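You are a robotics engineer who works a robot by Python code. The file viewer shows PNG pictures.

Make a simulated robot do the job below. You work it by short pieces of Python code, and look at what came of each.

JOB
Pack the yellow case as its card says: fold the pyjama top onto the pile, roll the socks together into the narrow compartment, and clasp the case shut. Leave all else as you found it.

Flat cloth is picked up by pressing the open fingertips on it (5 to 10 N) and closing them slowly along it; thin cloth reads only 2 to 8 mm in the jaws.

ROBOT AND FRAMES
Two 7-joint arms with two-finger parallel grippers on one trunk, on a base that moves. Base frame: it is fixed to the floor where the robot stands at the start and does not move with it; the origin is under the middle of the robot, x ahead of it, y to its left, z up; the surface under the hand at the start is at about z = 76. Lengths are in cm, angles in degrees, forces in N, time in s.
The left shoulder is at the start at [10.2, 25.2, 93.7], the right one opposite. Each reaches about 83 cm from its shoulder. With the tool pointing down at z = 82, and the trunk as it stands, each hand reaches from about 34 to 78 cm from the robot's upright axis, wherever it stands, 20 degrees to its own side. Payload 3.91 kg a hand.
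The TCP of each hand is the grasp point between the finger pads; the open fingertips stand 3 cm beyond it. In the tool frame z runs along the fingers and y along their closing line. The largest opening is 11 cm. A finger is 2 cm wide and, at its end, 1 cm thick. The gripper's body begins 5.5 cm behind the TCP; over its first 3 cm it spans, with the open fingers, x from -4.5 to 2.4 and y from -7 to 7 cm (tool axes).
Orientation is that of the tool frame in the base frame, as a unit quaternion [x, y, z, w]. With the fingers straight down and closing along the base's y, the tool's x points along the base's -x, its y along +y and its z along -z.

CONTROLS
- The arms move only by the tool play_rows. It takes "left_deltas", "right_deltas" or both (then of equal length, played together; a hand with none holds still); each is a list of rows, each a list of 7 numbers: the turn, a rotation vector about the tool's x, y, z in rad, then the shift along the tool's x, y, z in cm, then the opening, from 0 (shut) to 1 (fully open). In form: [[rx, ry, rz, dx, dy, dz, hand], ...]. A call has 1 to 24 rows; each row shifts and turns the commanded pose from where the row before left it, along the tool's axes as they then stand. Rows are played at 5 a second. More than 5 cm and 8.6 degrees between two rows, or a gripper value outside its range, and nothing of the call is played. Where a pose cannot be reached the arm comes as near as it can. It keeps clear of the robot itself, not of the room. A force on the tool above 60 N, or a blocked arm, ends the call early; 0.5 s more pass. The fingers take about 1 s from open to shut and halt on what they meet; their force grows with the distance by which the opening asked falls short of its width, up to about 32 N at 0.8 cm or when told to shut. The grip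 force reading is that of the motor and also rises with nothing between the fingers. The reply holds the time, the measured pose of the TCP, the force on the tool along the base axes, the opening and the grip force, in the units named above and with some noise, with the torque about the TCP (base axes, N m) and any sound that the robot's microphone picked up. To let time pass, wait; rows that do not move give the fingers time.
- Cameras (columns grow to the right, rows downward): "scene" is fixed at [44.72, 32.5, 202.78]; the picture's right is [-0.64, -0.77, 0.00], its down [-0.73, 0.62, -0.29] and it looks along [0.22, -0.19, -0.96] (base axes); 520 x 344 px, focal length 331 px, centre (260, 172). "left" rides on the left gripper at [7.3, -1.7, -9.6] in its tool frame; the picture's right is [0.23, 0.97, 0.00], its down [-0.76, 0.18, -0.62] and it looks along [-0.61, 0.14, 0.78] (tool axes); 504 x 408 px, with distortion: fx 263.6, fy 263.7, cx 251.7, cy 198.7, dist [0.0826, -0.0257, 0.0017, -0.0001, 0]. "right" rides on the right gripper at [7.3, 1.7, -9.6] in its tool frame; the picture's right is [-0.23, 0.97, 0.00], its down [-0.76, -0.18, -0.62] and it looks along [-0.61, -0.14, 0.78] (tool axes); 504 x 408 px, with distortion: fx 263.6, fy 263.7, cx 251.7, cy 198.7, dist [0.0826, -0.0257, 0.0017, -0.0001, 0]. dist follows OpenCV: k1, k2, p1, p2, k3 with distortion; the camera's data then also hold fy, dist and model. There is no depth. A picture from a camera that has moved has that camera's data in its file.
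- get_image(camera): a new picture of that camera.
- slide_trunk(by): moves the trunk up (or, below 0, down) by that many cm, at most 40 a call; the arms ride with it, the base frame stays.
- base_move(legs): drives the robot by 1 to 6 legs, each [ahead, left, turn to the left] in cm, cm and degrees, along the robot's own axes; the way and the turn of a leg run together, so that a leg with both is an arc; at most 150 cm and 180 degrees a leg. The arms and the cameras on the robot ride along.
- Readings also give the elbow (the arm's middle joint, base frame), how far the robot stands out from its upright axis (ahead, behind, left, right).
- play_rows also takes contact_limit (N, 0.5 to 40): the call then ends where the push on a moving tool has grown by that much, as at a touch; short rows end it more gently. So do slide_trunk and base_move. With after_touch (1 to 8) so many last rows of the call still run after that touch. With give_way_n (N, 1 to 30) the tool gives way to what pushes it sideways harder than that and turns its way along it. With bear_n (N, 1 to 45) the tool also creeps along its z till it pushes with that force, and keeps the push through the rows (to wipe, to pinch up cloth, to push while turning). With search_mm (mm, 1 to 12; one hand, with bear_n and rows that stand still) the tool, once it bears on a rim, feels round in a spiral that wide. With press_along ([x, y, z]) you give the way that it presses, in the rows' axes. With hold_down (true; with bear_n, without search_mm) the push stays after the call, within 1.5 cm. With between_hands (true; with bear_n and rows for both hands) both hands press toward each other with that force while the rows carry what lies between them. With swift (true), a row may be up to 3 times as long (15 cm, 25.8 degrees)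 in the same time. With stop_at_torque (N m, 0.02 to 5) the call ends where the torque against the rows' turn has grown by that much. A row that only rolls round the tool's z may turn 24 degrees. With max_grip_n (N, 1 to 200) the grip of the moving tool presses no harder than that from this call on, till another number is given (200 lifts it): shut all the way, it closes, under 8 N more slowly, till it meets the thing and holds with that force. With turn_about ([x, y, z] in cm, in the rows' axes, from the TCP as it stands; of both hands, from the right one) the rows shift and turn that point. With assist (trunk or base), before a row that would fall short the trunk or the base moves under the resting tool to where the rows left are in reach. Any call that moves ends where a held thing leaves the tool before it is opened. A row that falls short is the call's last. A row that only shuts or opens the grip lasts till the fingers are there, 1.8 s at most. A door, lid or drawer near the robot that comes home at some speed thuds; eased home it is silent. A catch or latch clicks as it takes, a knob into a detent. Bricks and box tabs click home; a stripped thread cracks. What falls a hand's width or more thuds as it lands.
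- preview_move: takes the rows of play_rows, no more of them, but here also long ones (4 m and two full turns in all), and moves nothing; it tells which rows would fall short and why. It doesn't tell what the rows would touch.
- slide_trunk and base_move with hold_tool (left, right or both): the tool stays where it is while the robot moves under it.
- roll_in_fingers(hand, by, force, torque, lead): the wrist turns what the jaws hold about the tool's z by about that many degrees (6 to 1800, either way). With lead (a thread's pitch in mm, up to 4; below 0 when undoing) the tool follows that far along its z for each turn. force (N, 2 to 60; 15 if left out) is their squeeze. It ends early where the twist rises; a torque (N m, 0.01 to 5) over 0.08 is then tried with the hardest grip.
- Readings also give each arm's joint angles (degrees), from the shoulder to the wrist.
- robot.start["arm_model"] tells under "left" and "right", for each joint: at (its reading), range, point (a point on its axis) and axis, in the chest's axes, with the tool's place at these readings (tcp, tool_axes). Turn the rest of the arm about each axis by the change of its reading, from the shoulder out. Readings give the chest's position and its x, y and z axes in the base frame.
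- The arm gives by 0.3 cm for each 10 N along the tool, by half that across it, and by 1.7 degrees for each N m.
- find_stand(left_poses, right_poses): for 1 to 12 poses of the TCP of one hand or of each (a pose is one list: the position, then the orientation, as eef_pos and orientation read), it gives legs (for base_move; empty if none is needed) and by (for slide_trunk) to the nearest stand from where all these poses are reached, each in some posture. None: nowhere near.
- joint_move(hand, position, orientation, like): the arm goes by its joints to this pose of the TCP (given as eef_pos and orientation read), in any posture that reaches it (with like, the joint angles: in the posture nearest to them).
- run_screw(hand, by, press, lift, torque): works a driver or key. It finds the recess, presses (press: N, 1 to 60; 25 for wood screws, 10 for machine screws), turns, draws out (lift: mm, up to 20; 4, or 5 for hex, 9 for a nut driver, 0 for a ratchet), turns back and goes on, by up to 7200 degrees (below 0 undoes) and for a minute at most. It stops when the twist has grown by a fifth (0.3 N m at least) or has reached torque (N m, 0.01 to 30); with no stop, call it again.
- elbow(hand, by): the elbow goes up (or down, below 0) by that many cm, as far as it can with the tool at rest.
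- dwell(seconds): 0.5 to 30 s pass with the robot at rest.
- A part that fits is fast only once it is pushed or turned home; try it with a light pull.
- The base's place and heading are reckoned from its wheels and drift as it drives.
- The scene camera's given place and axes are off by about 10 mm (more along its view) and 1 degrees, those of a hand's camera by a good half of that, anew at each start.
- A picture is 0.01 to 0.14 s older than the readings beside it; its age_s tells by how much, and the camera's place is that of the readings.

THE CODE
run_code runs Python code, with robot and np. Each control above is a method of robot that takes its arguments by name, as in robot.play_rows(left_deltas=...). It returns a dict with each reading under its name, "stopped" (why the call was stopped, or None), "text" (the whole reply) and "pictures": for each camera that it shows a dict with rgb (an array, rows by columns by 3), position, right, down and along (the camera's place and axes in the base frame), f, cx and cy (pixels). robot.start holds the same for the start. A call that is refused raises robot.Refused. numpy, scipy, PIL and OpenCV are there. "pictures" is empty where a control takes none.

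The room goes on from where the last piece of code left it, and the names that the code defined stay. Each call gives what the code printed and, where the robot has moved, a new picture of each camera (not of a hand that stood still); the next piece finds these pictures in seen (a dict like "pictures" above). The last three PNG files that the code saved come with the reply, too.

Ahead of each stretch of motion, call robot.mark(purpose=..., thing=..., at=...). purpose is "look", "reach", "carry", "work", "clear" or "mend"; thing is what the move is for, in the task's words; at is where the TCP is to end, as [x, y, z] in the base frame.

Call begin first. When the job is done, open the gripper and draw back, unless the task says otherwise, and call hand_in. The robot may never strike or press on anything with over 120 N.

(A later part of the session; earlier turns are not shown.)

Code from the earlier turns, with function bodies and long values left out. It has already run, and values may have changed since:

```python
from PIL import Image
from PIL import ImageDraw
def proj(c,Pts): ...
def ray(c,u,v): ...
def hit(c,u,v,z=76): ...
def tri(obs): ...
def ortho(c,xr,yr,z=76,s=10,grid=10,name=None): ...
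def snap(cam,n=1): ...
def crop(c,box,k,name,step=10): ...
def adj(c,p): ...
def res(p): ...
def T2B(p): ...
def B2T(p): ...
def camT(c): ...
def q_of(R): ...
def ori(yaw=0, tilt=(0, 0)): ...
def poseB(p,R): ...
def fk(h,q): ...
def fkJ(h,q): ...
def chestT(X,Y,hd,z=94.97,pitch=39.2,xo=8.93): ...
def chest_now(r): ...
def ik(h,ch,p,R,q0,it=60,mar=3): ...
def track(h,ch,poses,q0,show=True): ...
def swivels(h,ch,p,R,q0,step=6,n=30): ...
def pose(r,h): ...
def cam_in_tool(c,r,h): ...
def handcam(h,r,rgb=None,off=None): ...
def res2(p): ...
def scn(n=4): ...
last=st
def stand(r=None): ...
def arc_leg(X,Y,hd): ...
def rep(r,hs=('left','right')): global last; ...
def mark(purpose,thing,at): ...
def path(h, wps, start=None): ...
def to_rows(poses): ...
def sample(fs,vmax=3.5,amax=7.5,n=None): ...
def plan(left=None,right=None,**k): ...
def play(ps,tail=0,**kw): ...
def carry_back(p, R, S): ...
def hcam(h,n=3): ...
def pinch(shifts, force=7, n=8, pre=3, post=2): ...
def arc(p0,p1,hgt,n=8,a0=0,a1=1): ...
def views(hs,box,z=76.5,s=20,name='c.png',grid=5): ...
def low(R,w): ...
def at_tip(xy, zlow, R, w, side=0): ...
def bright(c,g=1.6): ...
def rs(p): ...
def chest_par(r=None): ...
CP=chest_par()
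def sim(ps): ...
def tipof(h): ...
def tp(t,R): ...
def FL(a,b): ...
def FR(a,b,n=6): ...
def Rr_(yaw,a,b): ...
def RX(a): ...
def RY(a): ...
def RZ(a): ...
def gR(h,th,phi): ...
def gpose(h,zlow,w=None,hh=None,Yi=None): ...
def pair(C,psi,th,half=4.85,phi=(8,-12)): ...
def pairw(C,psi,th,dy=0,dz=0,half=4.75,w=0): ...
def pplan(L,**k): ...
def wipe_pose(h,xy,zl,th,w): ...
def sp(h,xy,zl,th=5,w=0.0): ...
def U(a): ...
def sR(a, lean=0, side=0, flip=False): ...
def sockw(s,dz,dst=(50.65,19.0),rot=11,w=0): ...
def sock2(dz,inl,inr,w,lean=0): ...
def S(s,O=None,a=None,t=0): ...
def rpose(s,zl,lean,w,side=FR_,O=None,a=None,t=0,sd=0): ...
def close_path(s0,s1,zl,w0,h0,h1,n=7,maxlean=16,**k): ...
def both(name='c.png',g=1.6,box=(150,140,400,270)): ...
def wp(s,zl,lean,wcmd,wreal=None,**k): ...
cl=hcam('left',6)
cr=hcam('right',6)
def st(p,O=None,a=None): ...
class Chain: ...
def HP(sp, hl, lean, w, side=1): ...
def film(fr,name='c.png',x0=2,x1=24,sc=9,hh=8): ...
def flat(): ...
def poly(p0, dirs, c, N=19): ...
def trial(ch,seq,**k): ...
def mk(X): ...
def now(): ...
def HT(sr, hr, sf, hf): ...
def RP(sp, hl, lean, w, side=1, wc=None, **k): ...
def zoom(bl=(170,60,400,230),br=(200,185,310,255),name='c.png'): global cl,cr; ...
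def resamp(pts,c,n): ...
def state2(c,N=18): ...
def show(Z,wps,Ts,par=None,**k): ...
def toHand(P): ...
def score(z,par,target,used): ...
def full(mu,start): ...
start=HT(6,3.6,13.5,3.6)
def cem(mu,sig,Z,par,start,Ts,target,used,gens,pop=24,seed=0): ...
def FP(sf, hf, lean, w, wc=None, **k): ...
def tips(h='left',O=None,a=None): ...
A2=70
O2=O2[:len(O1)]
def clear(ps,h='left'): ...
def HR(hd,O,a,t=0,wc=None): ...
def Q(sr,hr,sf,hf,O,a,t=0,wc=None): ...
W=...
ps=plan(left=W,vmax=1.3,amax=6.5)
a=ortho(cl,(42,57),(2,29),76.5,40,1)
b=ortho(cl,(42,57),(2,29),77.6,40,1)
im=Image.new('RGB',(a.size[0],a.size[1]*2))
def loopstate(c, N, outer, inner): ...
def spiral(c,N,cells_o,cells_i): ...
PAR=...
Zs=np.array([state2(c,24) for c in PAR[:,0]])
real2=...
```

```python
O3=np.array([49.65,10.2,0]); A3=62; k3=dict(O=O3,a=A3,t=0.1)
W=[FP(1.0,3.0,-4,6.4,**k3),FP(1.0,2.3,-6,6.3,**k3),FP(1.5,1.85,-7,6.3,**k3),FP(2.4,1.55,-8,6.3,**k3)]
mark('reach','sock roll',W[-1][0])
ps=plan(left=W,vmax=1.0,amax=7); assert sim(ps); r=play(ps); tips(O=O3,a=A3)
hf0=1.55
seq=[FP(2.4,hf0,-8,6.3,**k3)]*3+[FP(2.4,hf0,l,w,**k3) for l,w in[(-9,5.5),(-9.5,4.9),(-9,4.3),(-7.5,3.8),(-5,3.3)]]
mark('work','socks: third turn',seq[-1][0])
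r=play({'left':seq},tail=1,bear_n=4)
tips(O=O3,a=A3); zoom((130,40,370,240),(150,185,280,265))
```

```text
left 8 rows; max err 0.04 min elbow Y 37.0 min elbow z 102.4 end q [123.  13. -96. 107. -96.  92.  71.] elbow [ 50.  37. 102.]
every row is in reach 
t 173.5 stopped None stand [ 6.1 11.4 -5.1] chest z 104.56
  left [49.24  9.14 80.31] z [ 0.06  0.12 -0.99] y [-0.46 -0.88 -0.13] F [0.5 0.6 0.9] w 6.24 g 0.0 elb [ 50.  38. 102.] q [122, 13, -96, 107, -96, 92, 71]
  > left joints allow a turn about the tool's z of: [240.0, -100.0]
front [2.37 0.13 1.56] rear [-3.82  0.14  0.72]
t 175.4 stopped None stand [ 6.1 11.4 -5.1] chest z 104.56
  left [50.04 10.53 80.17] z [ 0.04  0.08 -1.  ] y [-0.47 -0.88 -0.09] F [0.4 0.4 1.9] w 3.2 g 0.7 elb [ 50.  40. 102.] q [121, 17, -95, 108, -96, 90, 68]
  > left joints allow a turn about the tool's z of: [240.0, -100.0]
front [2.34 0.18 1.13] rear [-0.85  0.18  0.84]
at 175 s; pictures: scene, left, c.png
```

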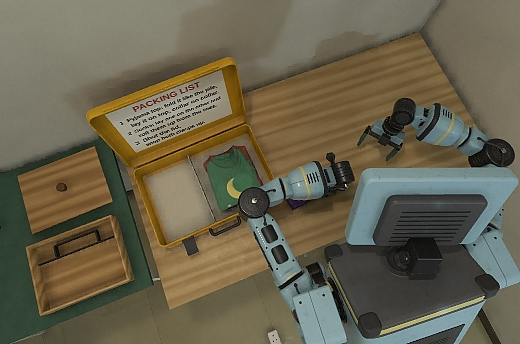

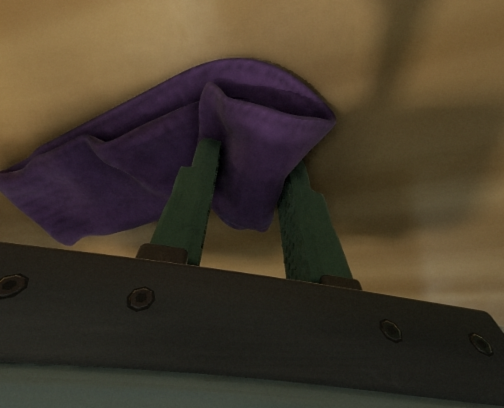

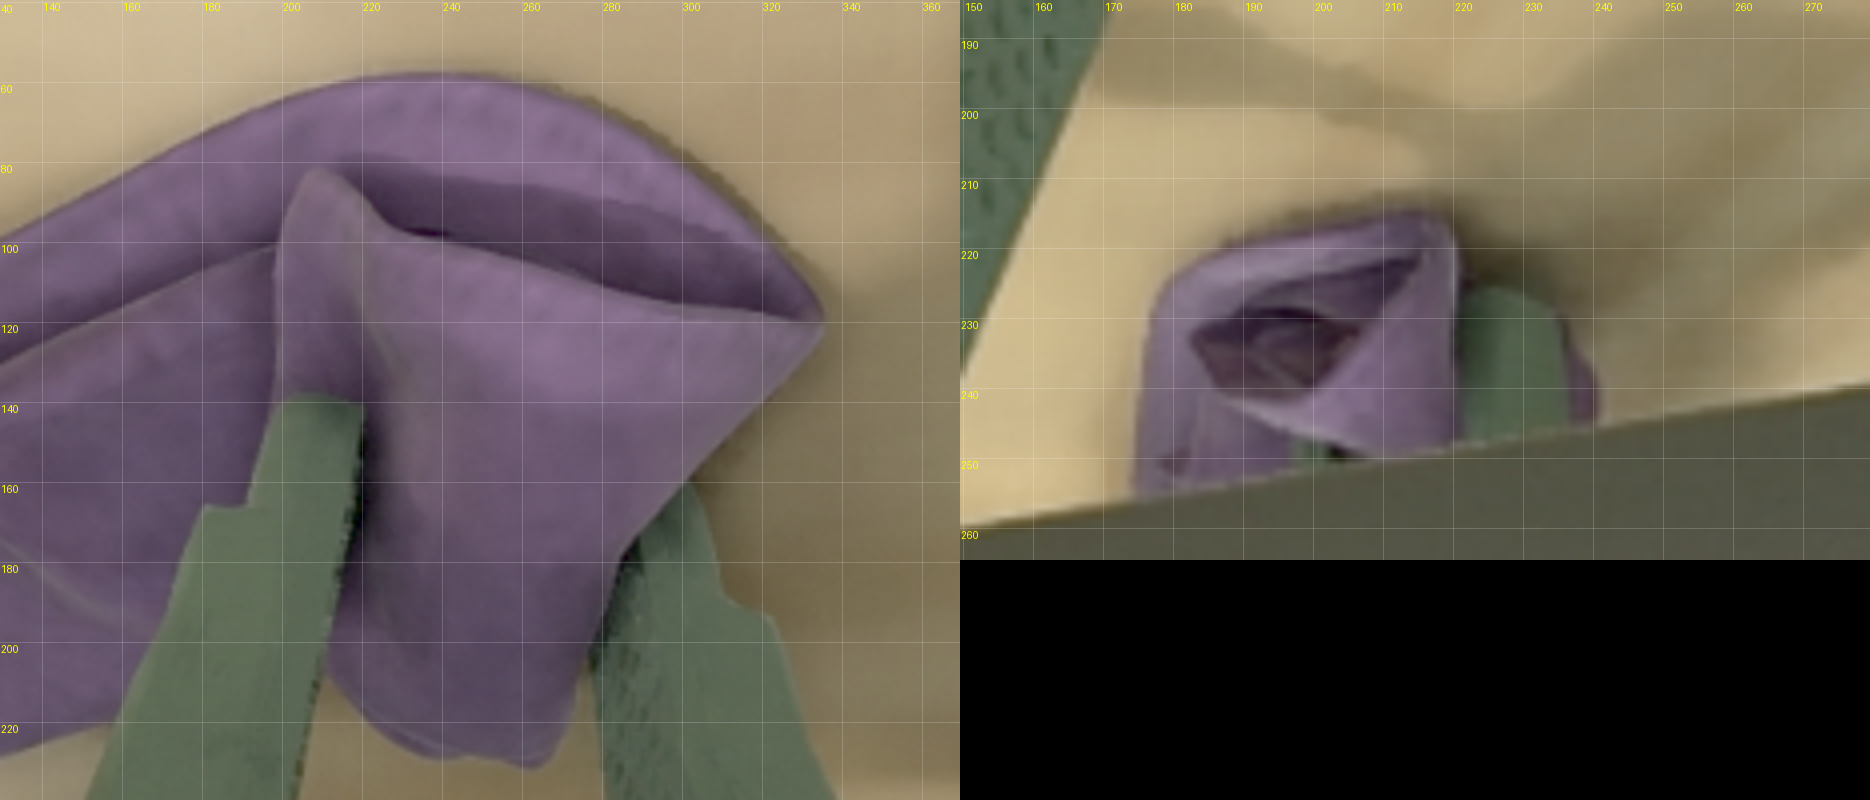

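```python
hf0=1.13
seq=[FP(2.35,hf0,-5,3.3,**k3)]+[FP(2.35,hf0,l,w,wc,**k3) for l,w,wc in[(-4,2.8,2.8),(-3,2.3,2.3),(-3,1.8,1.8),(-3,1.4,1.3),(-3,1.3,.6)]]
r=play({'left':seq},tail=2,bear_n=4)
tips(O=O3,a=A3); zoom((150,40,370,240),(150,185,280,265))
```

```text
t 177.3 stopped None stand [ 6.1 11.4 -5.1] chest z 104.56
  left [50.57 11.6  80.09] z [ 0.02  0.04 -1.  ] y [-0.47 -0.88 -0.05] F [-0.4 -0.1  3.7] w 1.12 g 19.8 elb [ 49.  42. 102.] q [121, 20, -94, 108, -96, 88, 66]
  > left joints allow a turn about the tool's z of: [230.0, -110.0]
front [2.38 0.15 0.92] rear [1.26 0.15 0.87]
at 177 s; pictures: scene, left, c.png
```

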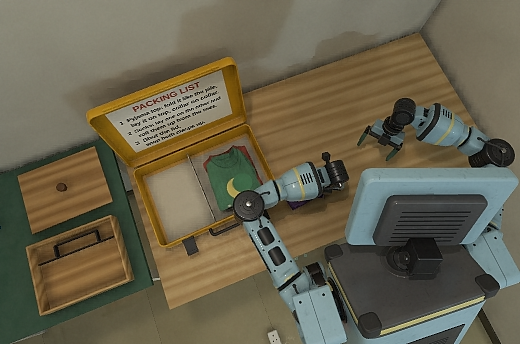

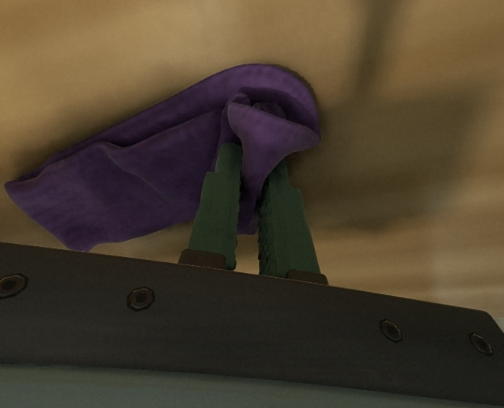

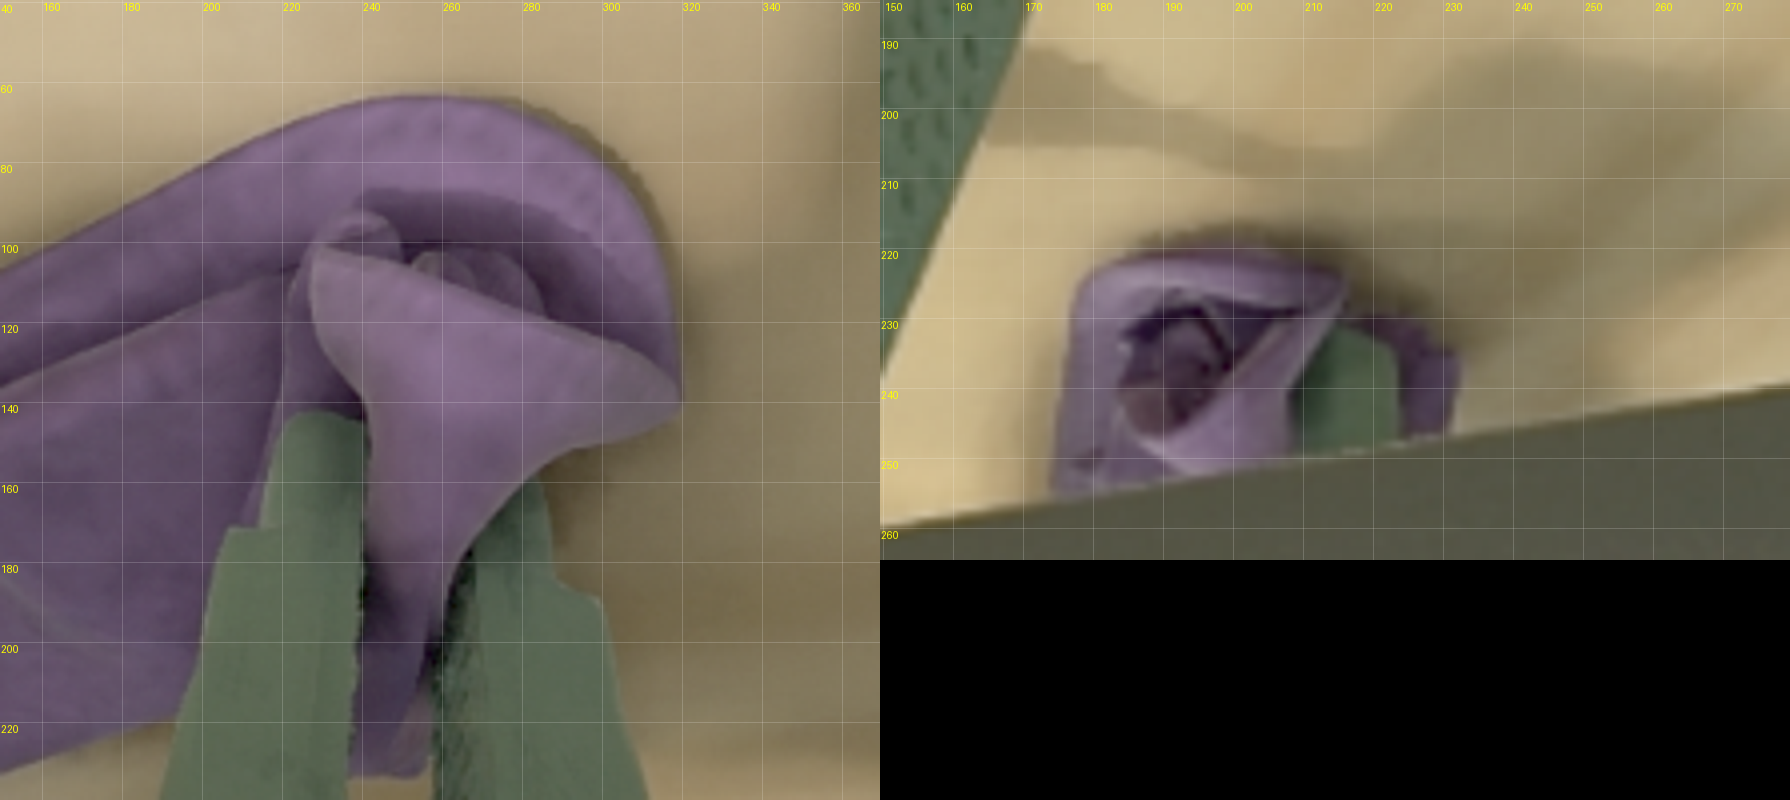

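```python
O4=np.array([51.2,10.0,0]); A4=96; k4=dict(O=O4,a=A4)
W=[FP(1.6,2.6,-2,1.1,.6,O=O3,a=68,t=.2),FP(-2.5,3.6,4,1.1,.6,O=O4,a=84),FP(-8.3,3.8,16,1.1,.6,**k4)]
mark('work','socks: third turn',FP(-2.5,1.5,48,1.1,.6,**k4)[0])
ps=plan(left=W,vmax=1.8,amax=6); assert sim(ps); r=play(ps)
tips(O=O4,a=A4); zoom((20,40,370,260),(190,160,330,250))
a=ortho(cl,(43,59),(-5,24),76.5,40,1); a.point(lambda v:min(255,v*1.7)).save('b.png')
```

```text
left 7 rows; max err 0.05 min elbow Y 38.0 min elbow z 100.1 end q [118.  14. -86. 101. -98.  77.  98.] elbow [ 50.  38. 100.]
every row is in reach 
t 179.1 stopped None stand [ 6.1 11.4 -5.1] chest z 104.56
  left [52.04  2.   83.08] z [ 0.03 -0.27 -0.96] y [ 0.1  -0.96  0.27] F [0.2 0.6 0.2] w 1.06 g 17.9 elb [ 50.  38. 100.] q [117, 14, -86, 101, -98, 78, 98]
  > left joints allow a turn about the tool's z of: [270.0, -70.0]
front [-8.35 -0.01  3.85] rear [-9.37 -0.    4.14]
at 179 s; pictures: scene, left, c.png, b.png
```

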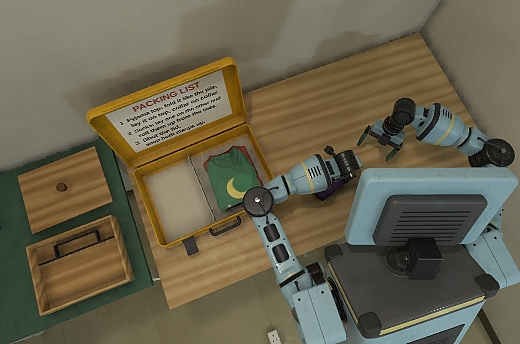

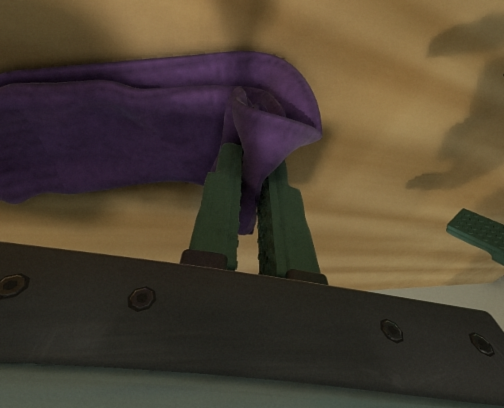

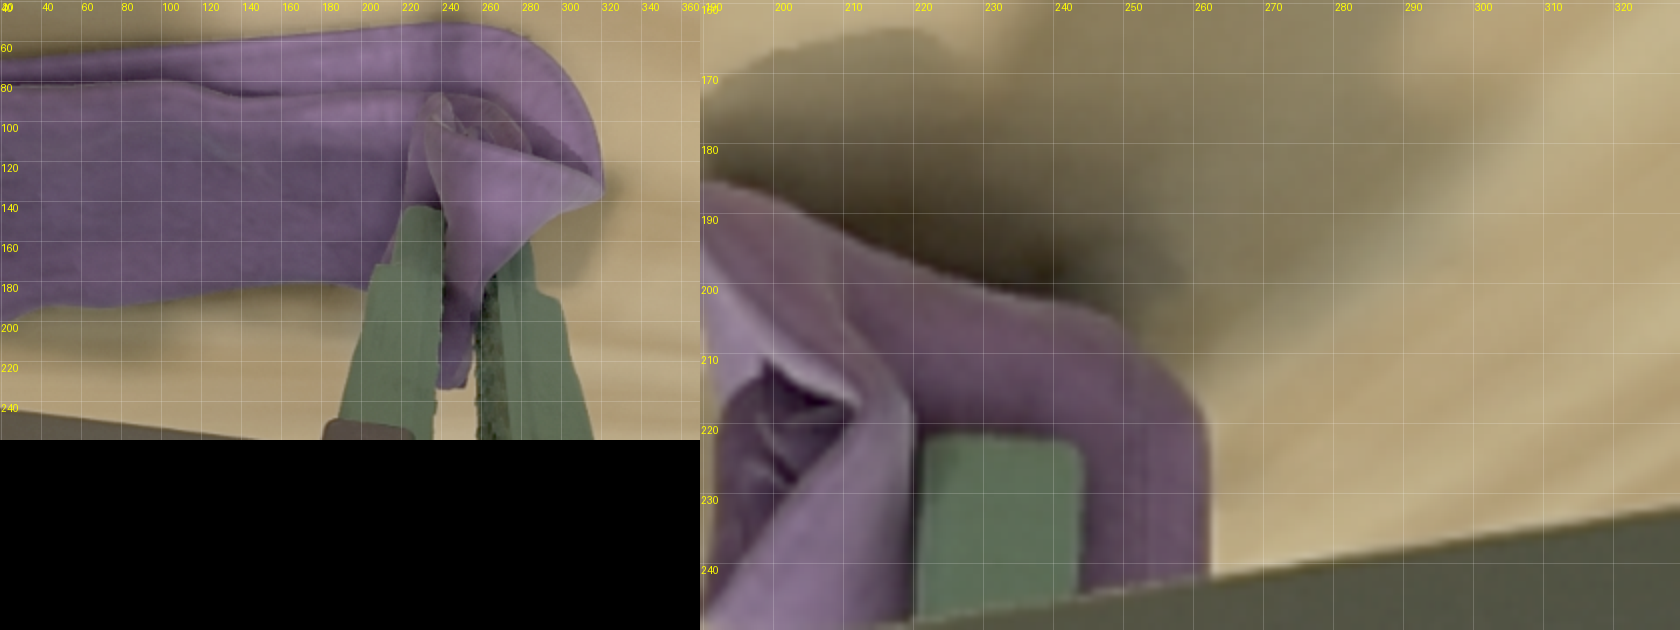

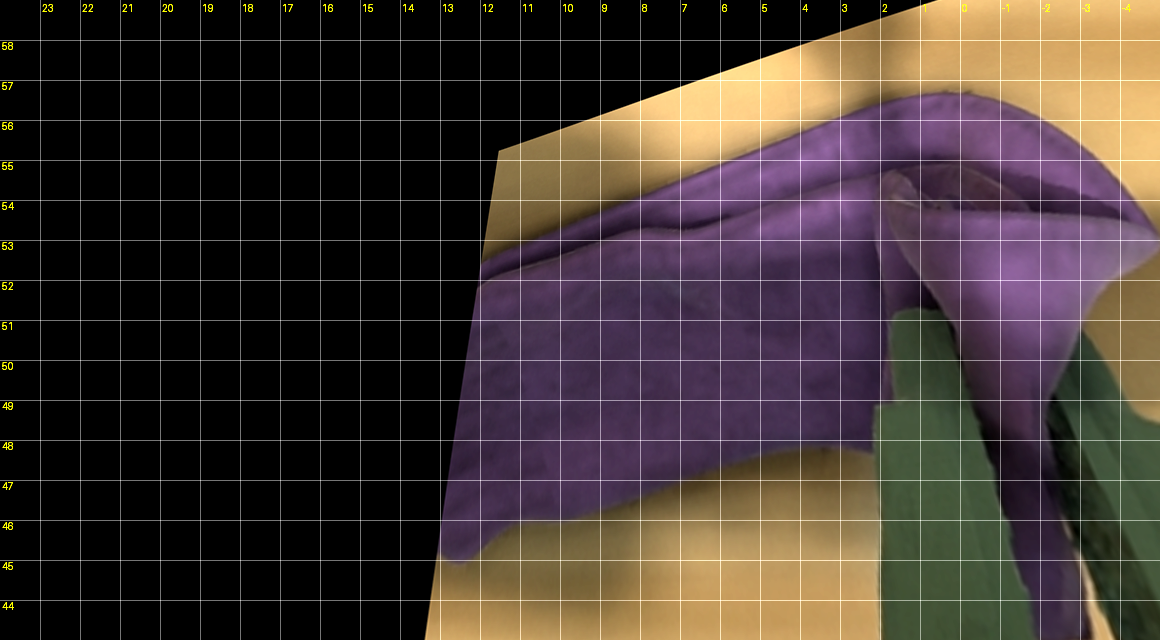

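```python
O5=np.array([52.1,1.7,0]); A5=106; k5=dict(O=O5,a=A5)
W=[FP(1.3,4.0,34,1.1,.6,O=O5,a=101),FP(3.0,3.3,48,1.1,.6,O=O5,a=105),FP(4.6,1.6,48,1.1,.6,**k5)]
ps=plan(left=W,vmax=1.2,amax=6); assert sim(ps); assert clear(ps)>1.5
r=play(ps); tips(O=O5,a=A5); zoom((20,20,370,260),(140,170,280,265))
```

```text
left 8 rows; max err 0.02 min elbow Y 37.9 min elbow z 91.9 end q [  98.   39.  -81.  126. -125.   49.  110.] elbow [43. 52. 92.]
every row is in reach 
arm clearance 4.4 elbow [43. 52. 92.] wrist [46. 21. 94.]
t 181.1 stopped None stand [ 6.1 11.4 -5.1] chest z 104.49
  left [50.3   8.03 80.83] z [ 0.21 -0.72 -0.67] y [ 0.18 -0.64  0.75] F [-0.   0.8  0.4] w 1.02 g 17.1 elb [43. 52. 92.] q [99, 39, -82, 126, -125, 48, 110]
  > left joints allow a turn about the tool's z of: [350.0, -120.0]
front [4.68 0.02 2.25] rear [4.   0.02 3.02]
at 181 s; pictures: scene, left, c.png
```

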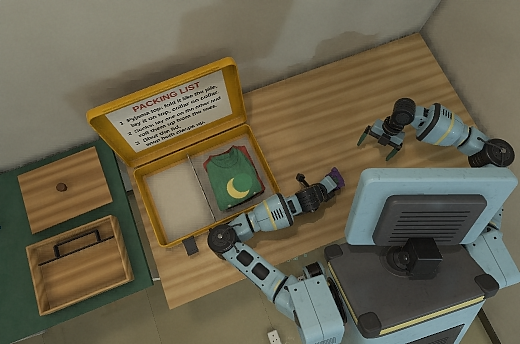

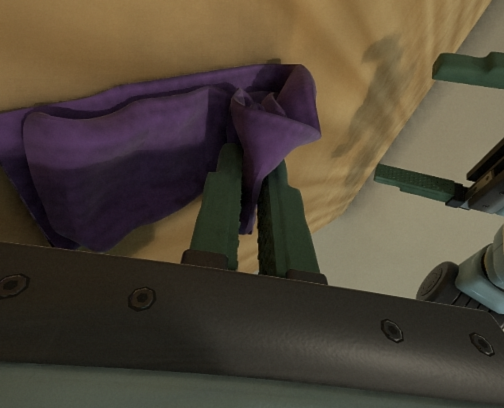

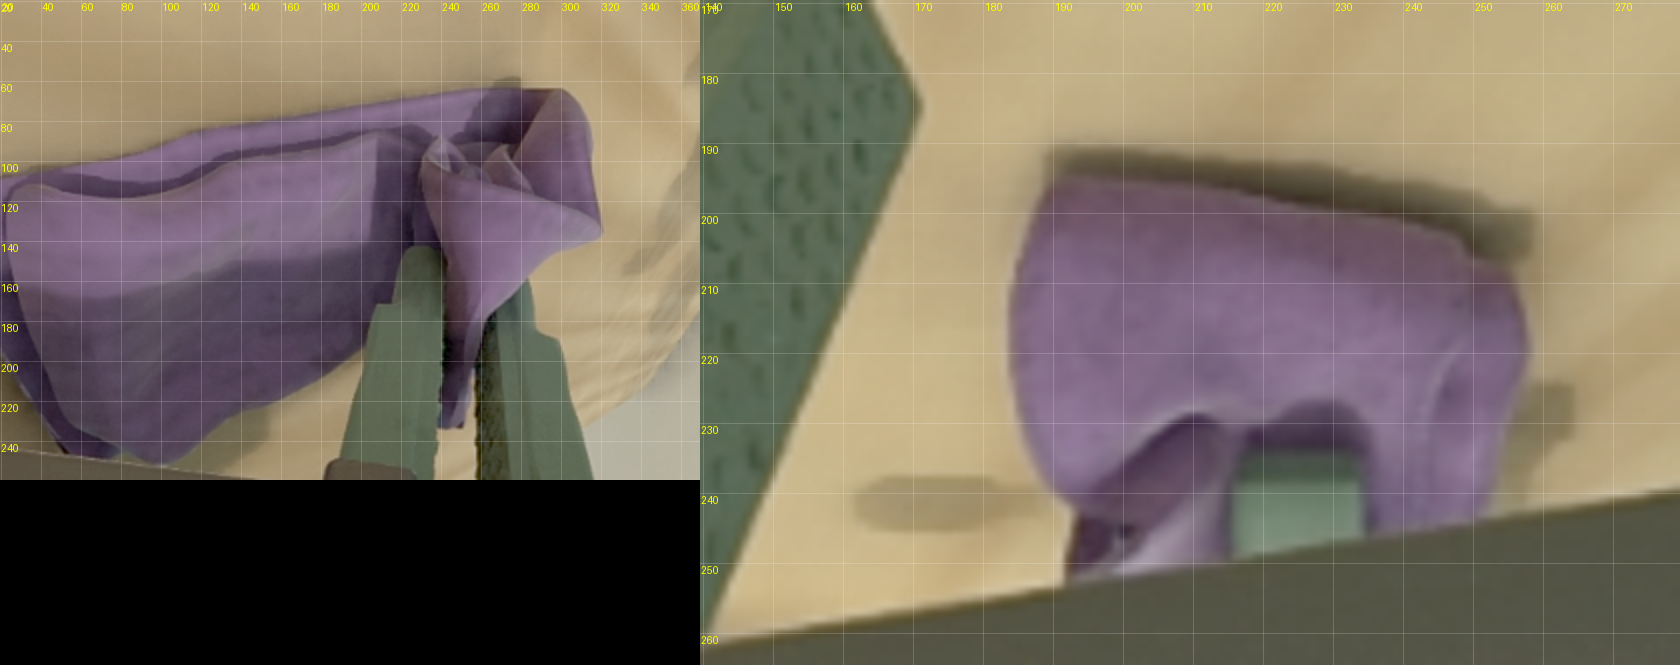

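```python
W=[Q(4.1,3.0,6.1,1.3,O5,A5),Q(4.6,2.7,8.2,1.2,O5,A5),Q(5.4,2.4,10.2,1.5,O5,A5),Q(5.0,4.5,10.8,3.8,O5,A5),Q(2.8,4.8,10.2,4.6,O5,A5)]
mark('work','socks: press the third turn down',W[2][0])
ps=plan(left=W,vmax=1.3,amax=6.5); assert sim(ps); assert clear(ps)>1.5
r=play(ps); tips(O=O5,a=A5); zoom((60,20,400,240),(140,170,280,265))
a=ortho(cl,(43,59),(-2,20),76.5,40,1); b=ortho(cl,(43,59),(-2,20),78.2,40,1)
im=Image.new('RGB',(a.size[0]*2,a.size[1])); im.paste(a,(0,0)); im.paste(b,(a.size[0],0)); im.point(lambda v:min(255,v*1.7)).save('b.png')
```

```text
left 9 rows; max err 0.04 min elbow Y 39.4 min elbow z 92.1 end q [121.  16. -87. 106. -93.  91. 110.] elbow [ 50.  39. 102.]
every row is in reach 
arm clearance 4.4 elbow [ 50.  39. 102.] wrist [ 50.   9. 103.]
t 183.3 stopped None stand [ 6.1 11.4 -5.1] chest z 104.55
  left [50.3   7.89 83.87] z [-0.   -0.02 -1.  ] y [ 0.28 -0.96  0.02] F [0.5 0.5 0.1] w 7.46 g 0.0 elb [ 50.  39. 101.] q [120, 16, -87, 105, -93, 92, 110]
  > left joints allow a turn about the tool's z of: [280.0, -60.0]
front [10.11 -0.06  4.59] rear [ 2.65 -0.04  4.75]
at 183 s; pictures: scene, left, c.png, b.png
```

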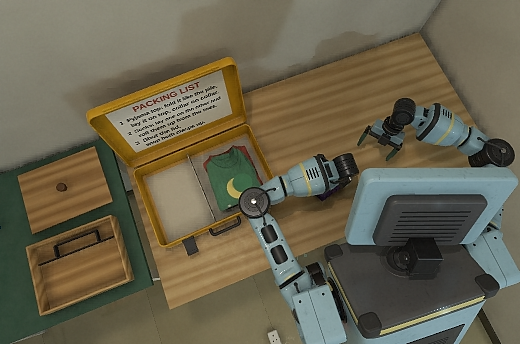

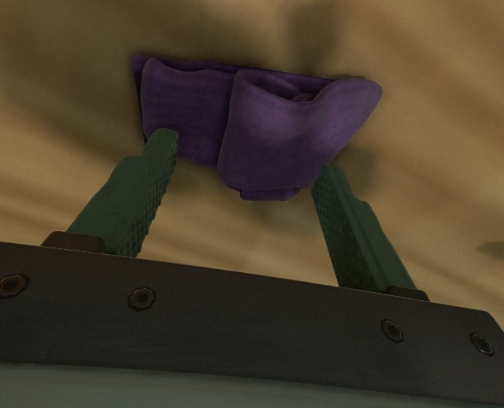

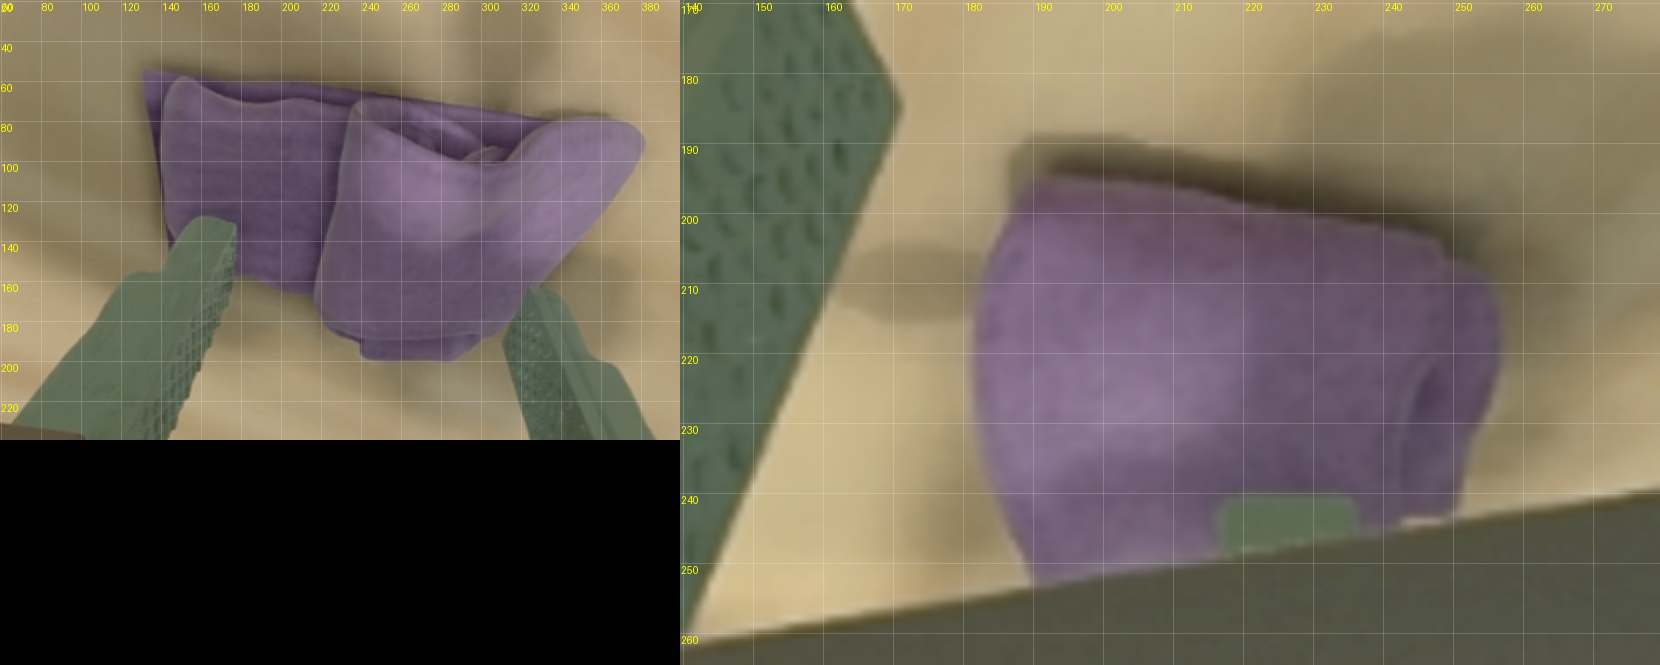

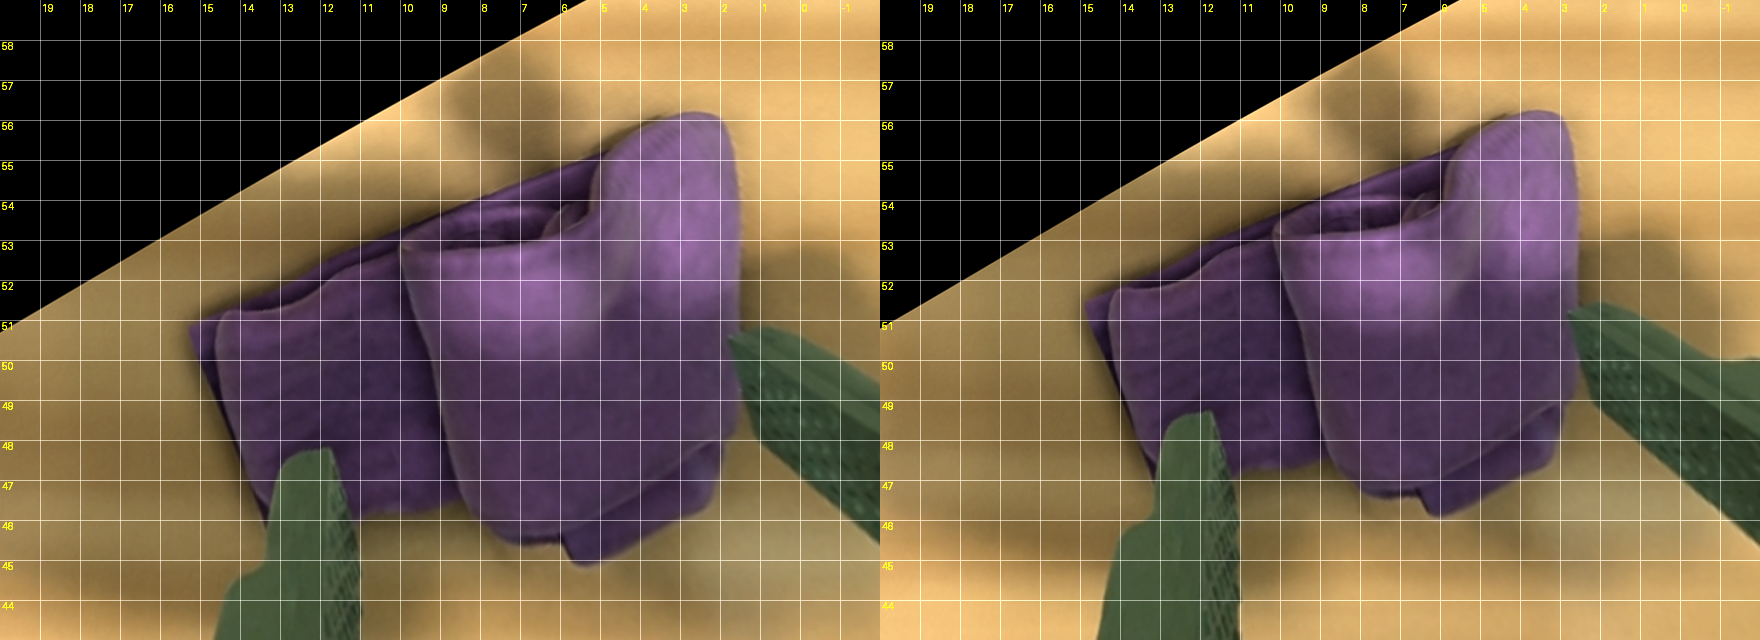

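```python
O6=np.array([50.4,6.0,0]); A6=100; k6=dict(O=O6,a=A6,t=0)
W=[FP(1.5,3.6,-4,7.0,**k6),FP(1.5,2.7,-6,6.9,**k6),FP(2.0,2.2,-7.5,6.9,**k6),FP(2.9,1.8,-8,6.9,**k6)]
mark('reach','sock roll',W[-1][0])
ps=plan(left=W,vmax=1.1,amax=7); assert sim(ps); r=play(ps); tips(O=O6,a=A6)
hf0=1.8
seq=[FP(2.9,hf0,-8,6.9,**k6)]*3+[FP(2.9,hf0,l,w,**k6) for l,w in[(-8.5,6.1),(-9,5.4),(-8.5,4.8),(-7.5,4.2),(-6,3.7)]]
mark('work','socks: last turn',seq[-1][0])
r=play({'left':seq},tail=1,bear_n=4)
tips(O=O6,a=A6); zoom((60,20,400,260),(140,170,280,265))
```

```text
left 7 rows; max err 0.03 min elbow Y 32.6 min elbow z 100.6 end q [119.   6. -92.  94. -93.  96. 103.] elbow [ 50.  33. 101.]
every row is in reach 
t 185.2 stopped None stand [ 6.1 11.4 -5.1] chest z 104.56
  left [50.66  5.14 80.52] z [-0.02  0.13 -0.99] y [ 0.17 -0.98 -0.13] F [0.3 0.5 0.5] w 6.85 g 0.1 elb [ 50.  33. 101.] q [119, 6, -92, 94, -94, 96, 103]
  > left joints allow a turn about the tool's z of: [270.0, -70.0]
front [2.91 0.12 1.81] rear [-3.88  0.13  0.89]
t 187.0 stopped None stand [ 6.1 11.4 -5.1] chest z 104.56
  left [50.28  6.83 80.17] z [-0.01  0.1  -0.99] y [ 0.17 -0.98 -0.1 ] F [ 0.3 -0.1  2.2] w 3.68 g 0.5 elb [ 50.  36. 100.] q [118, 10, -92, 99, -95, 94, 104]
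  > left joints allow a turn about the tool's z of: [270.0, -70.0]
front [2.98 0.05 1.18] rear [-0.68  0.04  0.79]
at 187 s; pictures: scene, left, c.png
```

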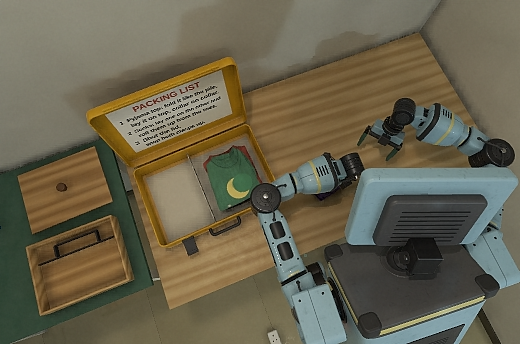

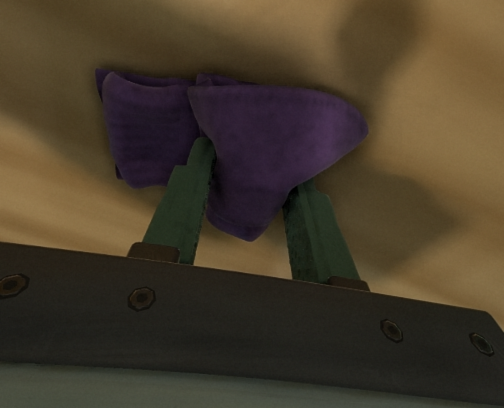

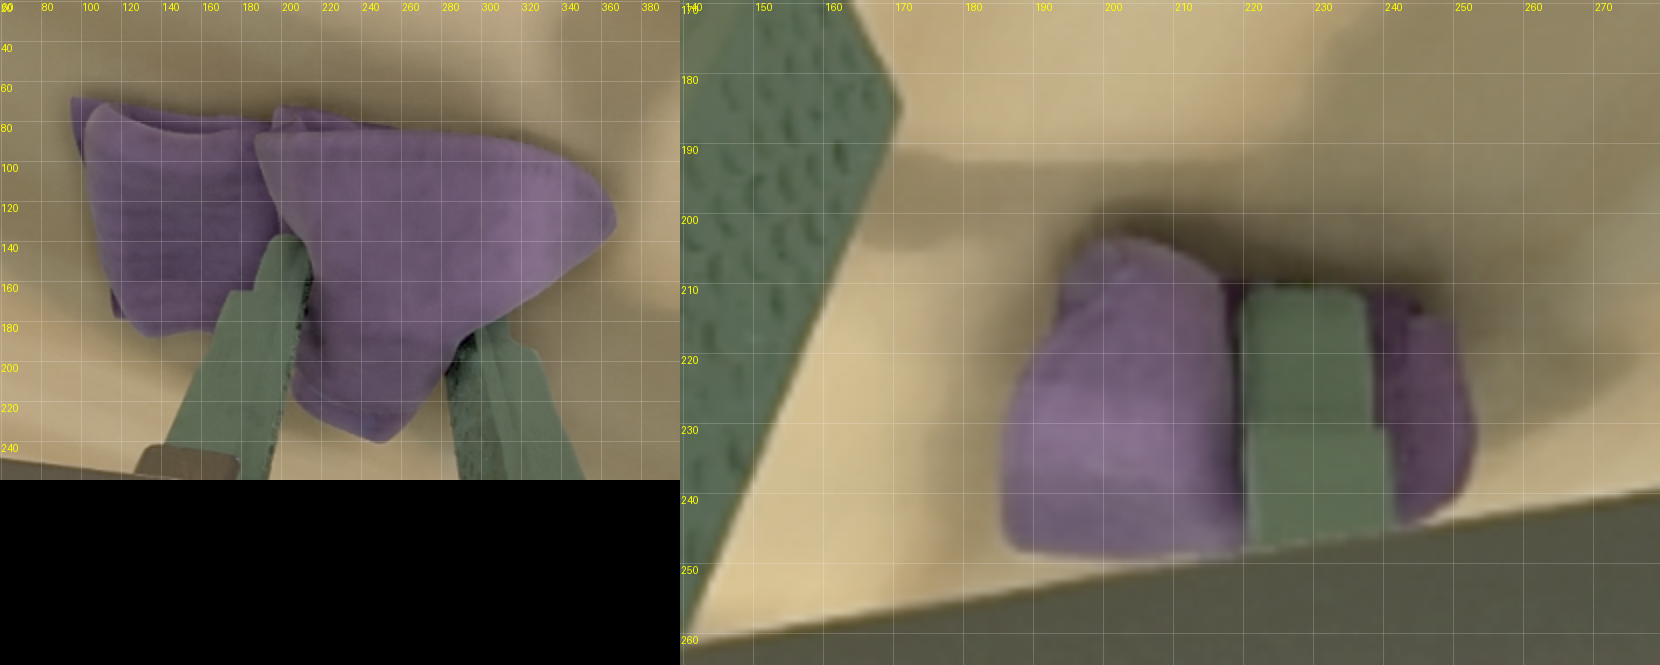

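```python
hf0=1.18
seq=[FP(2.95,hf0,-6,3.7,**k6)]+[FP(2.95,hf0,l,w,wc,**k6) for l,w,wc in[(-4,3.2,3.2),(-2,2.7,2.7),(0,2.2,2.2),(0,1.8,1.7),(0,1.6,1.0)]]
r=play({'left':seq},tail=2,bear_n=4)
tips(O=O6,a=A6); zoom((60,20,400,260),(140,170,280,265))
```

```text
t 188.5 stopped None stand [ 6.1 11.4 -5.1] chest z 104.56
  left [50.05  8.2  80.19] z [ 0.01 -0.01 -1.  ] y [ 0.17 -0.98  0.01] F [ 0.7 -0.5  4.5] w 1.44 g 16.2 elb [ 49.  39. 100.] q [117, 16, -90, 106, -97, 90, 104]
  > left joints allow a turn about the tool's z of: [270.0, -70.0]
front [2.92 0.06 0.98] rear [1.48 0.06 1.  ]
at 189 s; pictures: scene, left, c.png
```

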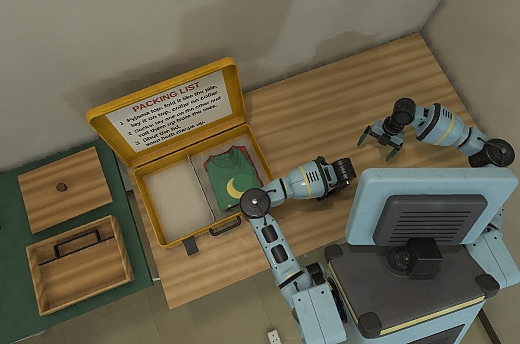

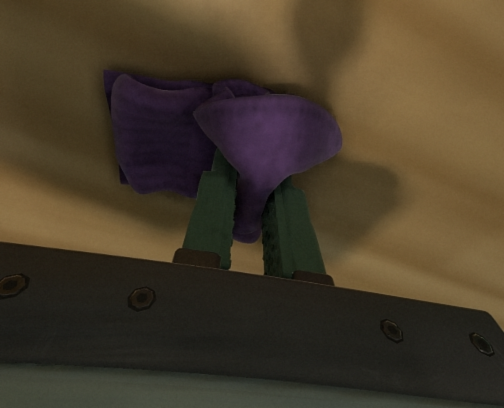

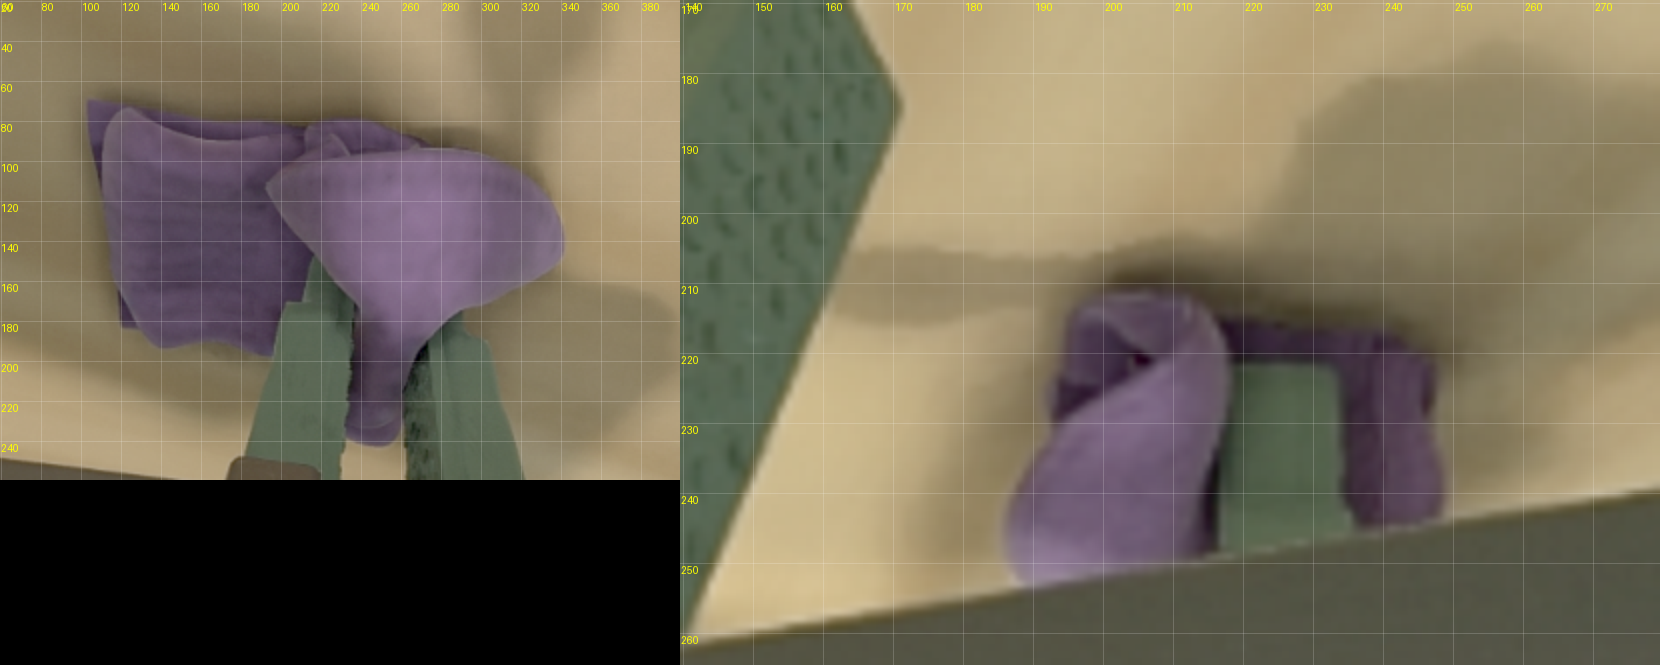

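```python
cs=scn(8)
crop(bright(cs,1.2),(70,45,290,265),6,'a.png',10)
print(CP)
print({k:v for k,v in last.items() if 'stands' in k or 'trunk' in k or 'chest' in k})
```

```text
{'z': np.float64(104.42999999999999), 'pitch': np.float64(33.9535484205956), 'xo': np.float64(6.290851913176944)}
{'trunk travel left (down, up)': [-29.6, 21.9], 'stands out': [63.0, 32.0, 37.0, 53.0], 'chest position': [15.15, 6.58, 104.56], 'chest axes': [[0.7669, -0.3189, -0.5569], [0.384, 0.9233, 0.0], [0.5142, -0.2139, 0.8306]]}
at 189 s; pictures: a.png
```

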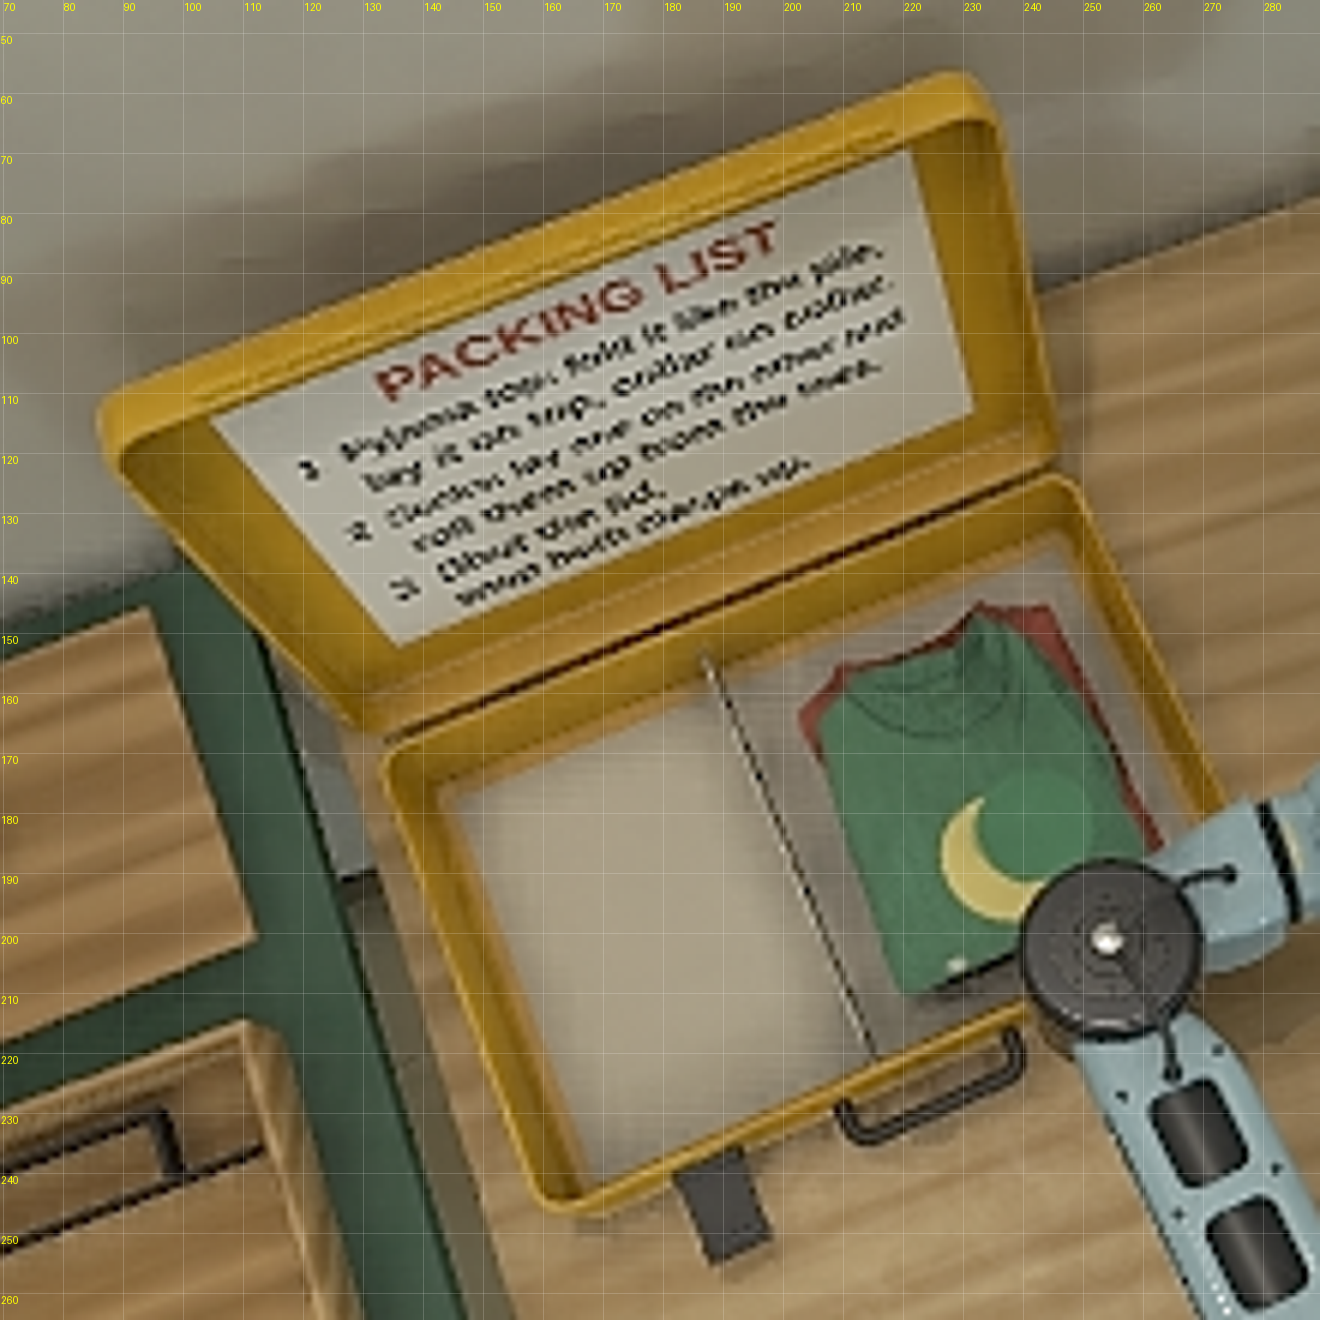

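```python
for n_,uv,z in [('hinge L',(134,168),84.3),('hinge R',(244,122.5),84.3),('front L',(168,246.3),84.3),('front M',(239,214.3),84.3),('left back',(133.3,175),84.3),('left front',(156.5,240),84.3),('right back',(251,129),84.3),('right mid',(273,178),84.3),('div back',(187,155),81),('div front',(215,220),81),('clasp L a',(182,240),81.3),('clasp L b',(193,235.5),81.3),('clasp L c',(188.5,255.5),81.3),('clasp L d',(198,251),81.3),('handle',(213,235),80.5),('handle',(240,224),80.5),('box',(110,214),88),('box',(110,214),84)]:
    print(n_,hit(cs,*uv,z).round(1))
CY=2.7; Cx=U(CY); Cy=U(CY+90)
H0=np.array([82.8,52.2,84.3])
def lidp(th,r,d,y=0):  # r along the lid from the hinge, d toward its outer face
    a=np.radians(th); return H0+r*(-np.cos(a)*Cx+np.sin(a)*np.array([0,0,1]))+d*(np.sin(a)*Cx+np.cos(a)*np.array([0,0,1]))+y*Cy
def overlay(c,th,L=31.5,D=4,Wd=23.4,box=None,k=6,g=1.2):
    im=crop(bright(c,g),box,k,None,0); d=ImageDraw.Draw(im)
    for pts,col in [([(0,0,-Wd),(L,0,-Wd),(L,0,Wd),(0,0,Wd)],'red'),([(L,0,-Wd),(L,D,-Wd),(L,D,Wd),(L,0,Wd)],'cyan')]:
        P=np.concatenate([np.linspace(lidp(th,*a),lidp(th,*b),20) for a,b in zip(pts[:-1],pts[1:])]); uv=(proj(c,P)-box[:2]+.5)*k; d.line([tuple(u) for u in uv],fill=col)
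    P=np.array([lidp(0,*a) for a in [(0,0,-Wd),(L,0,-Wd),(L,0,Wd),(0,0,Wd),(0,0,-Wd)]]); P=np.concatenate([np.linspace(a,b,20) for a,b in zip(P[:-1],P[1:])]); uv=(proj(c,P)-box[:2]+.5)*k; d.line([tuple(u) for u in uv],fill='blue')
    return im
for th in (98,100,102,104,106,108): print(th,proj(cs,lidp(th,31.5,0,-20)).round(1),proj(cs,lidp(th,31.5,0,20)).round(1),proj(cs,lidp(th,31.5,4,0)).round(1))
overlay(cs,102,box=np.array((70,45,290,265))).save('a.png')
```

```text
hinge L [82.1 74.5 84.3]
hinge R [84.1 29.7 84.3]
front L [50.1 71.4 84.3]
front M [51.3 44.3 84.3]
left back [79.6 75.5 84.3]
left front [53.6 74.5 84.3]
right back [80.5 28.1 84.3]
right mid [59.2 27.7 84.3]
div back [80.9 54.8 81. ]
div front [53.1 53.2 81. ]
clasp L a [50.7 66.7 81.3]
clasp L b [50.8 62.5 81.3]
clasp L c [44.7 66.3 81.3]
clasp L d [44.9 62.6 81.3]
handle [48.4 55.8 80.5]
handle [48.4 45.2 80.5]
box [67.5 85.9 88. ]
box [68.7 87.3 84. ]
98 [226.5  71.1] [ 98.  121.7] [159.8  85.8]
100 [225.2  68.5] [ 97.2 118.8] [158.9  83.5]
102 [223.8  66.1] [ 96.4 115.9] [158.   81.2]
104 [222.5  63.8] [ 95.7 113.2] [157.2  79.2]
106 [221.3  61.6] [ 95.1 110.7] [156.4  77.2]
108 [220.1  59.5] [ 94.6 108.2] [155.8  75.4]
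at 189 s; pictures: a.png
```

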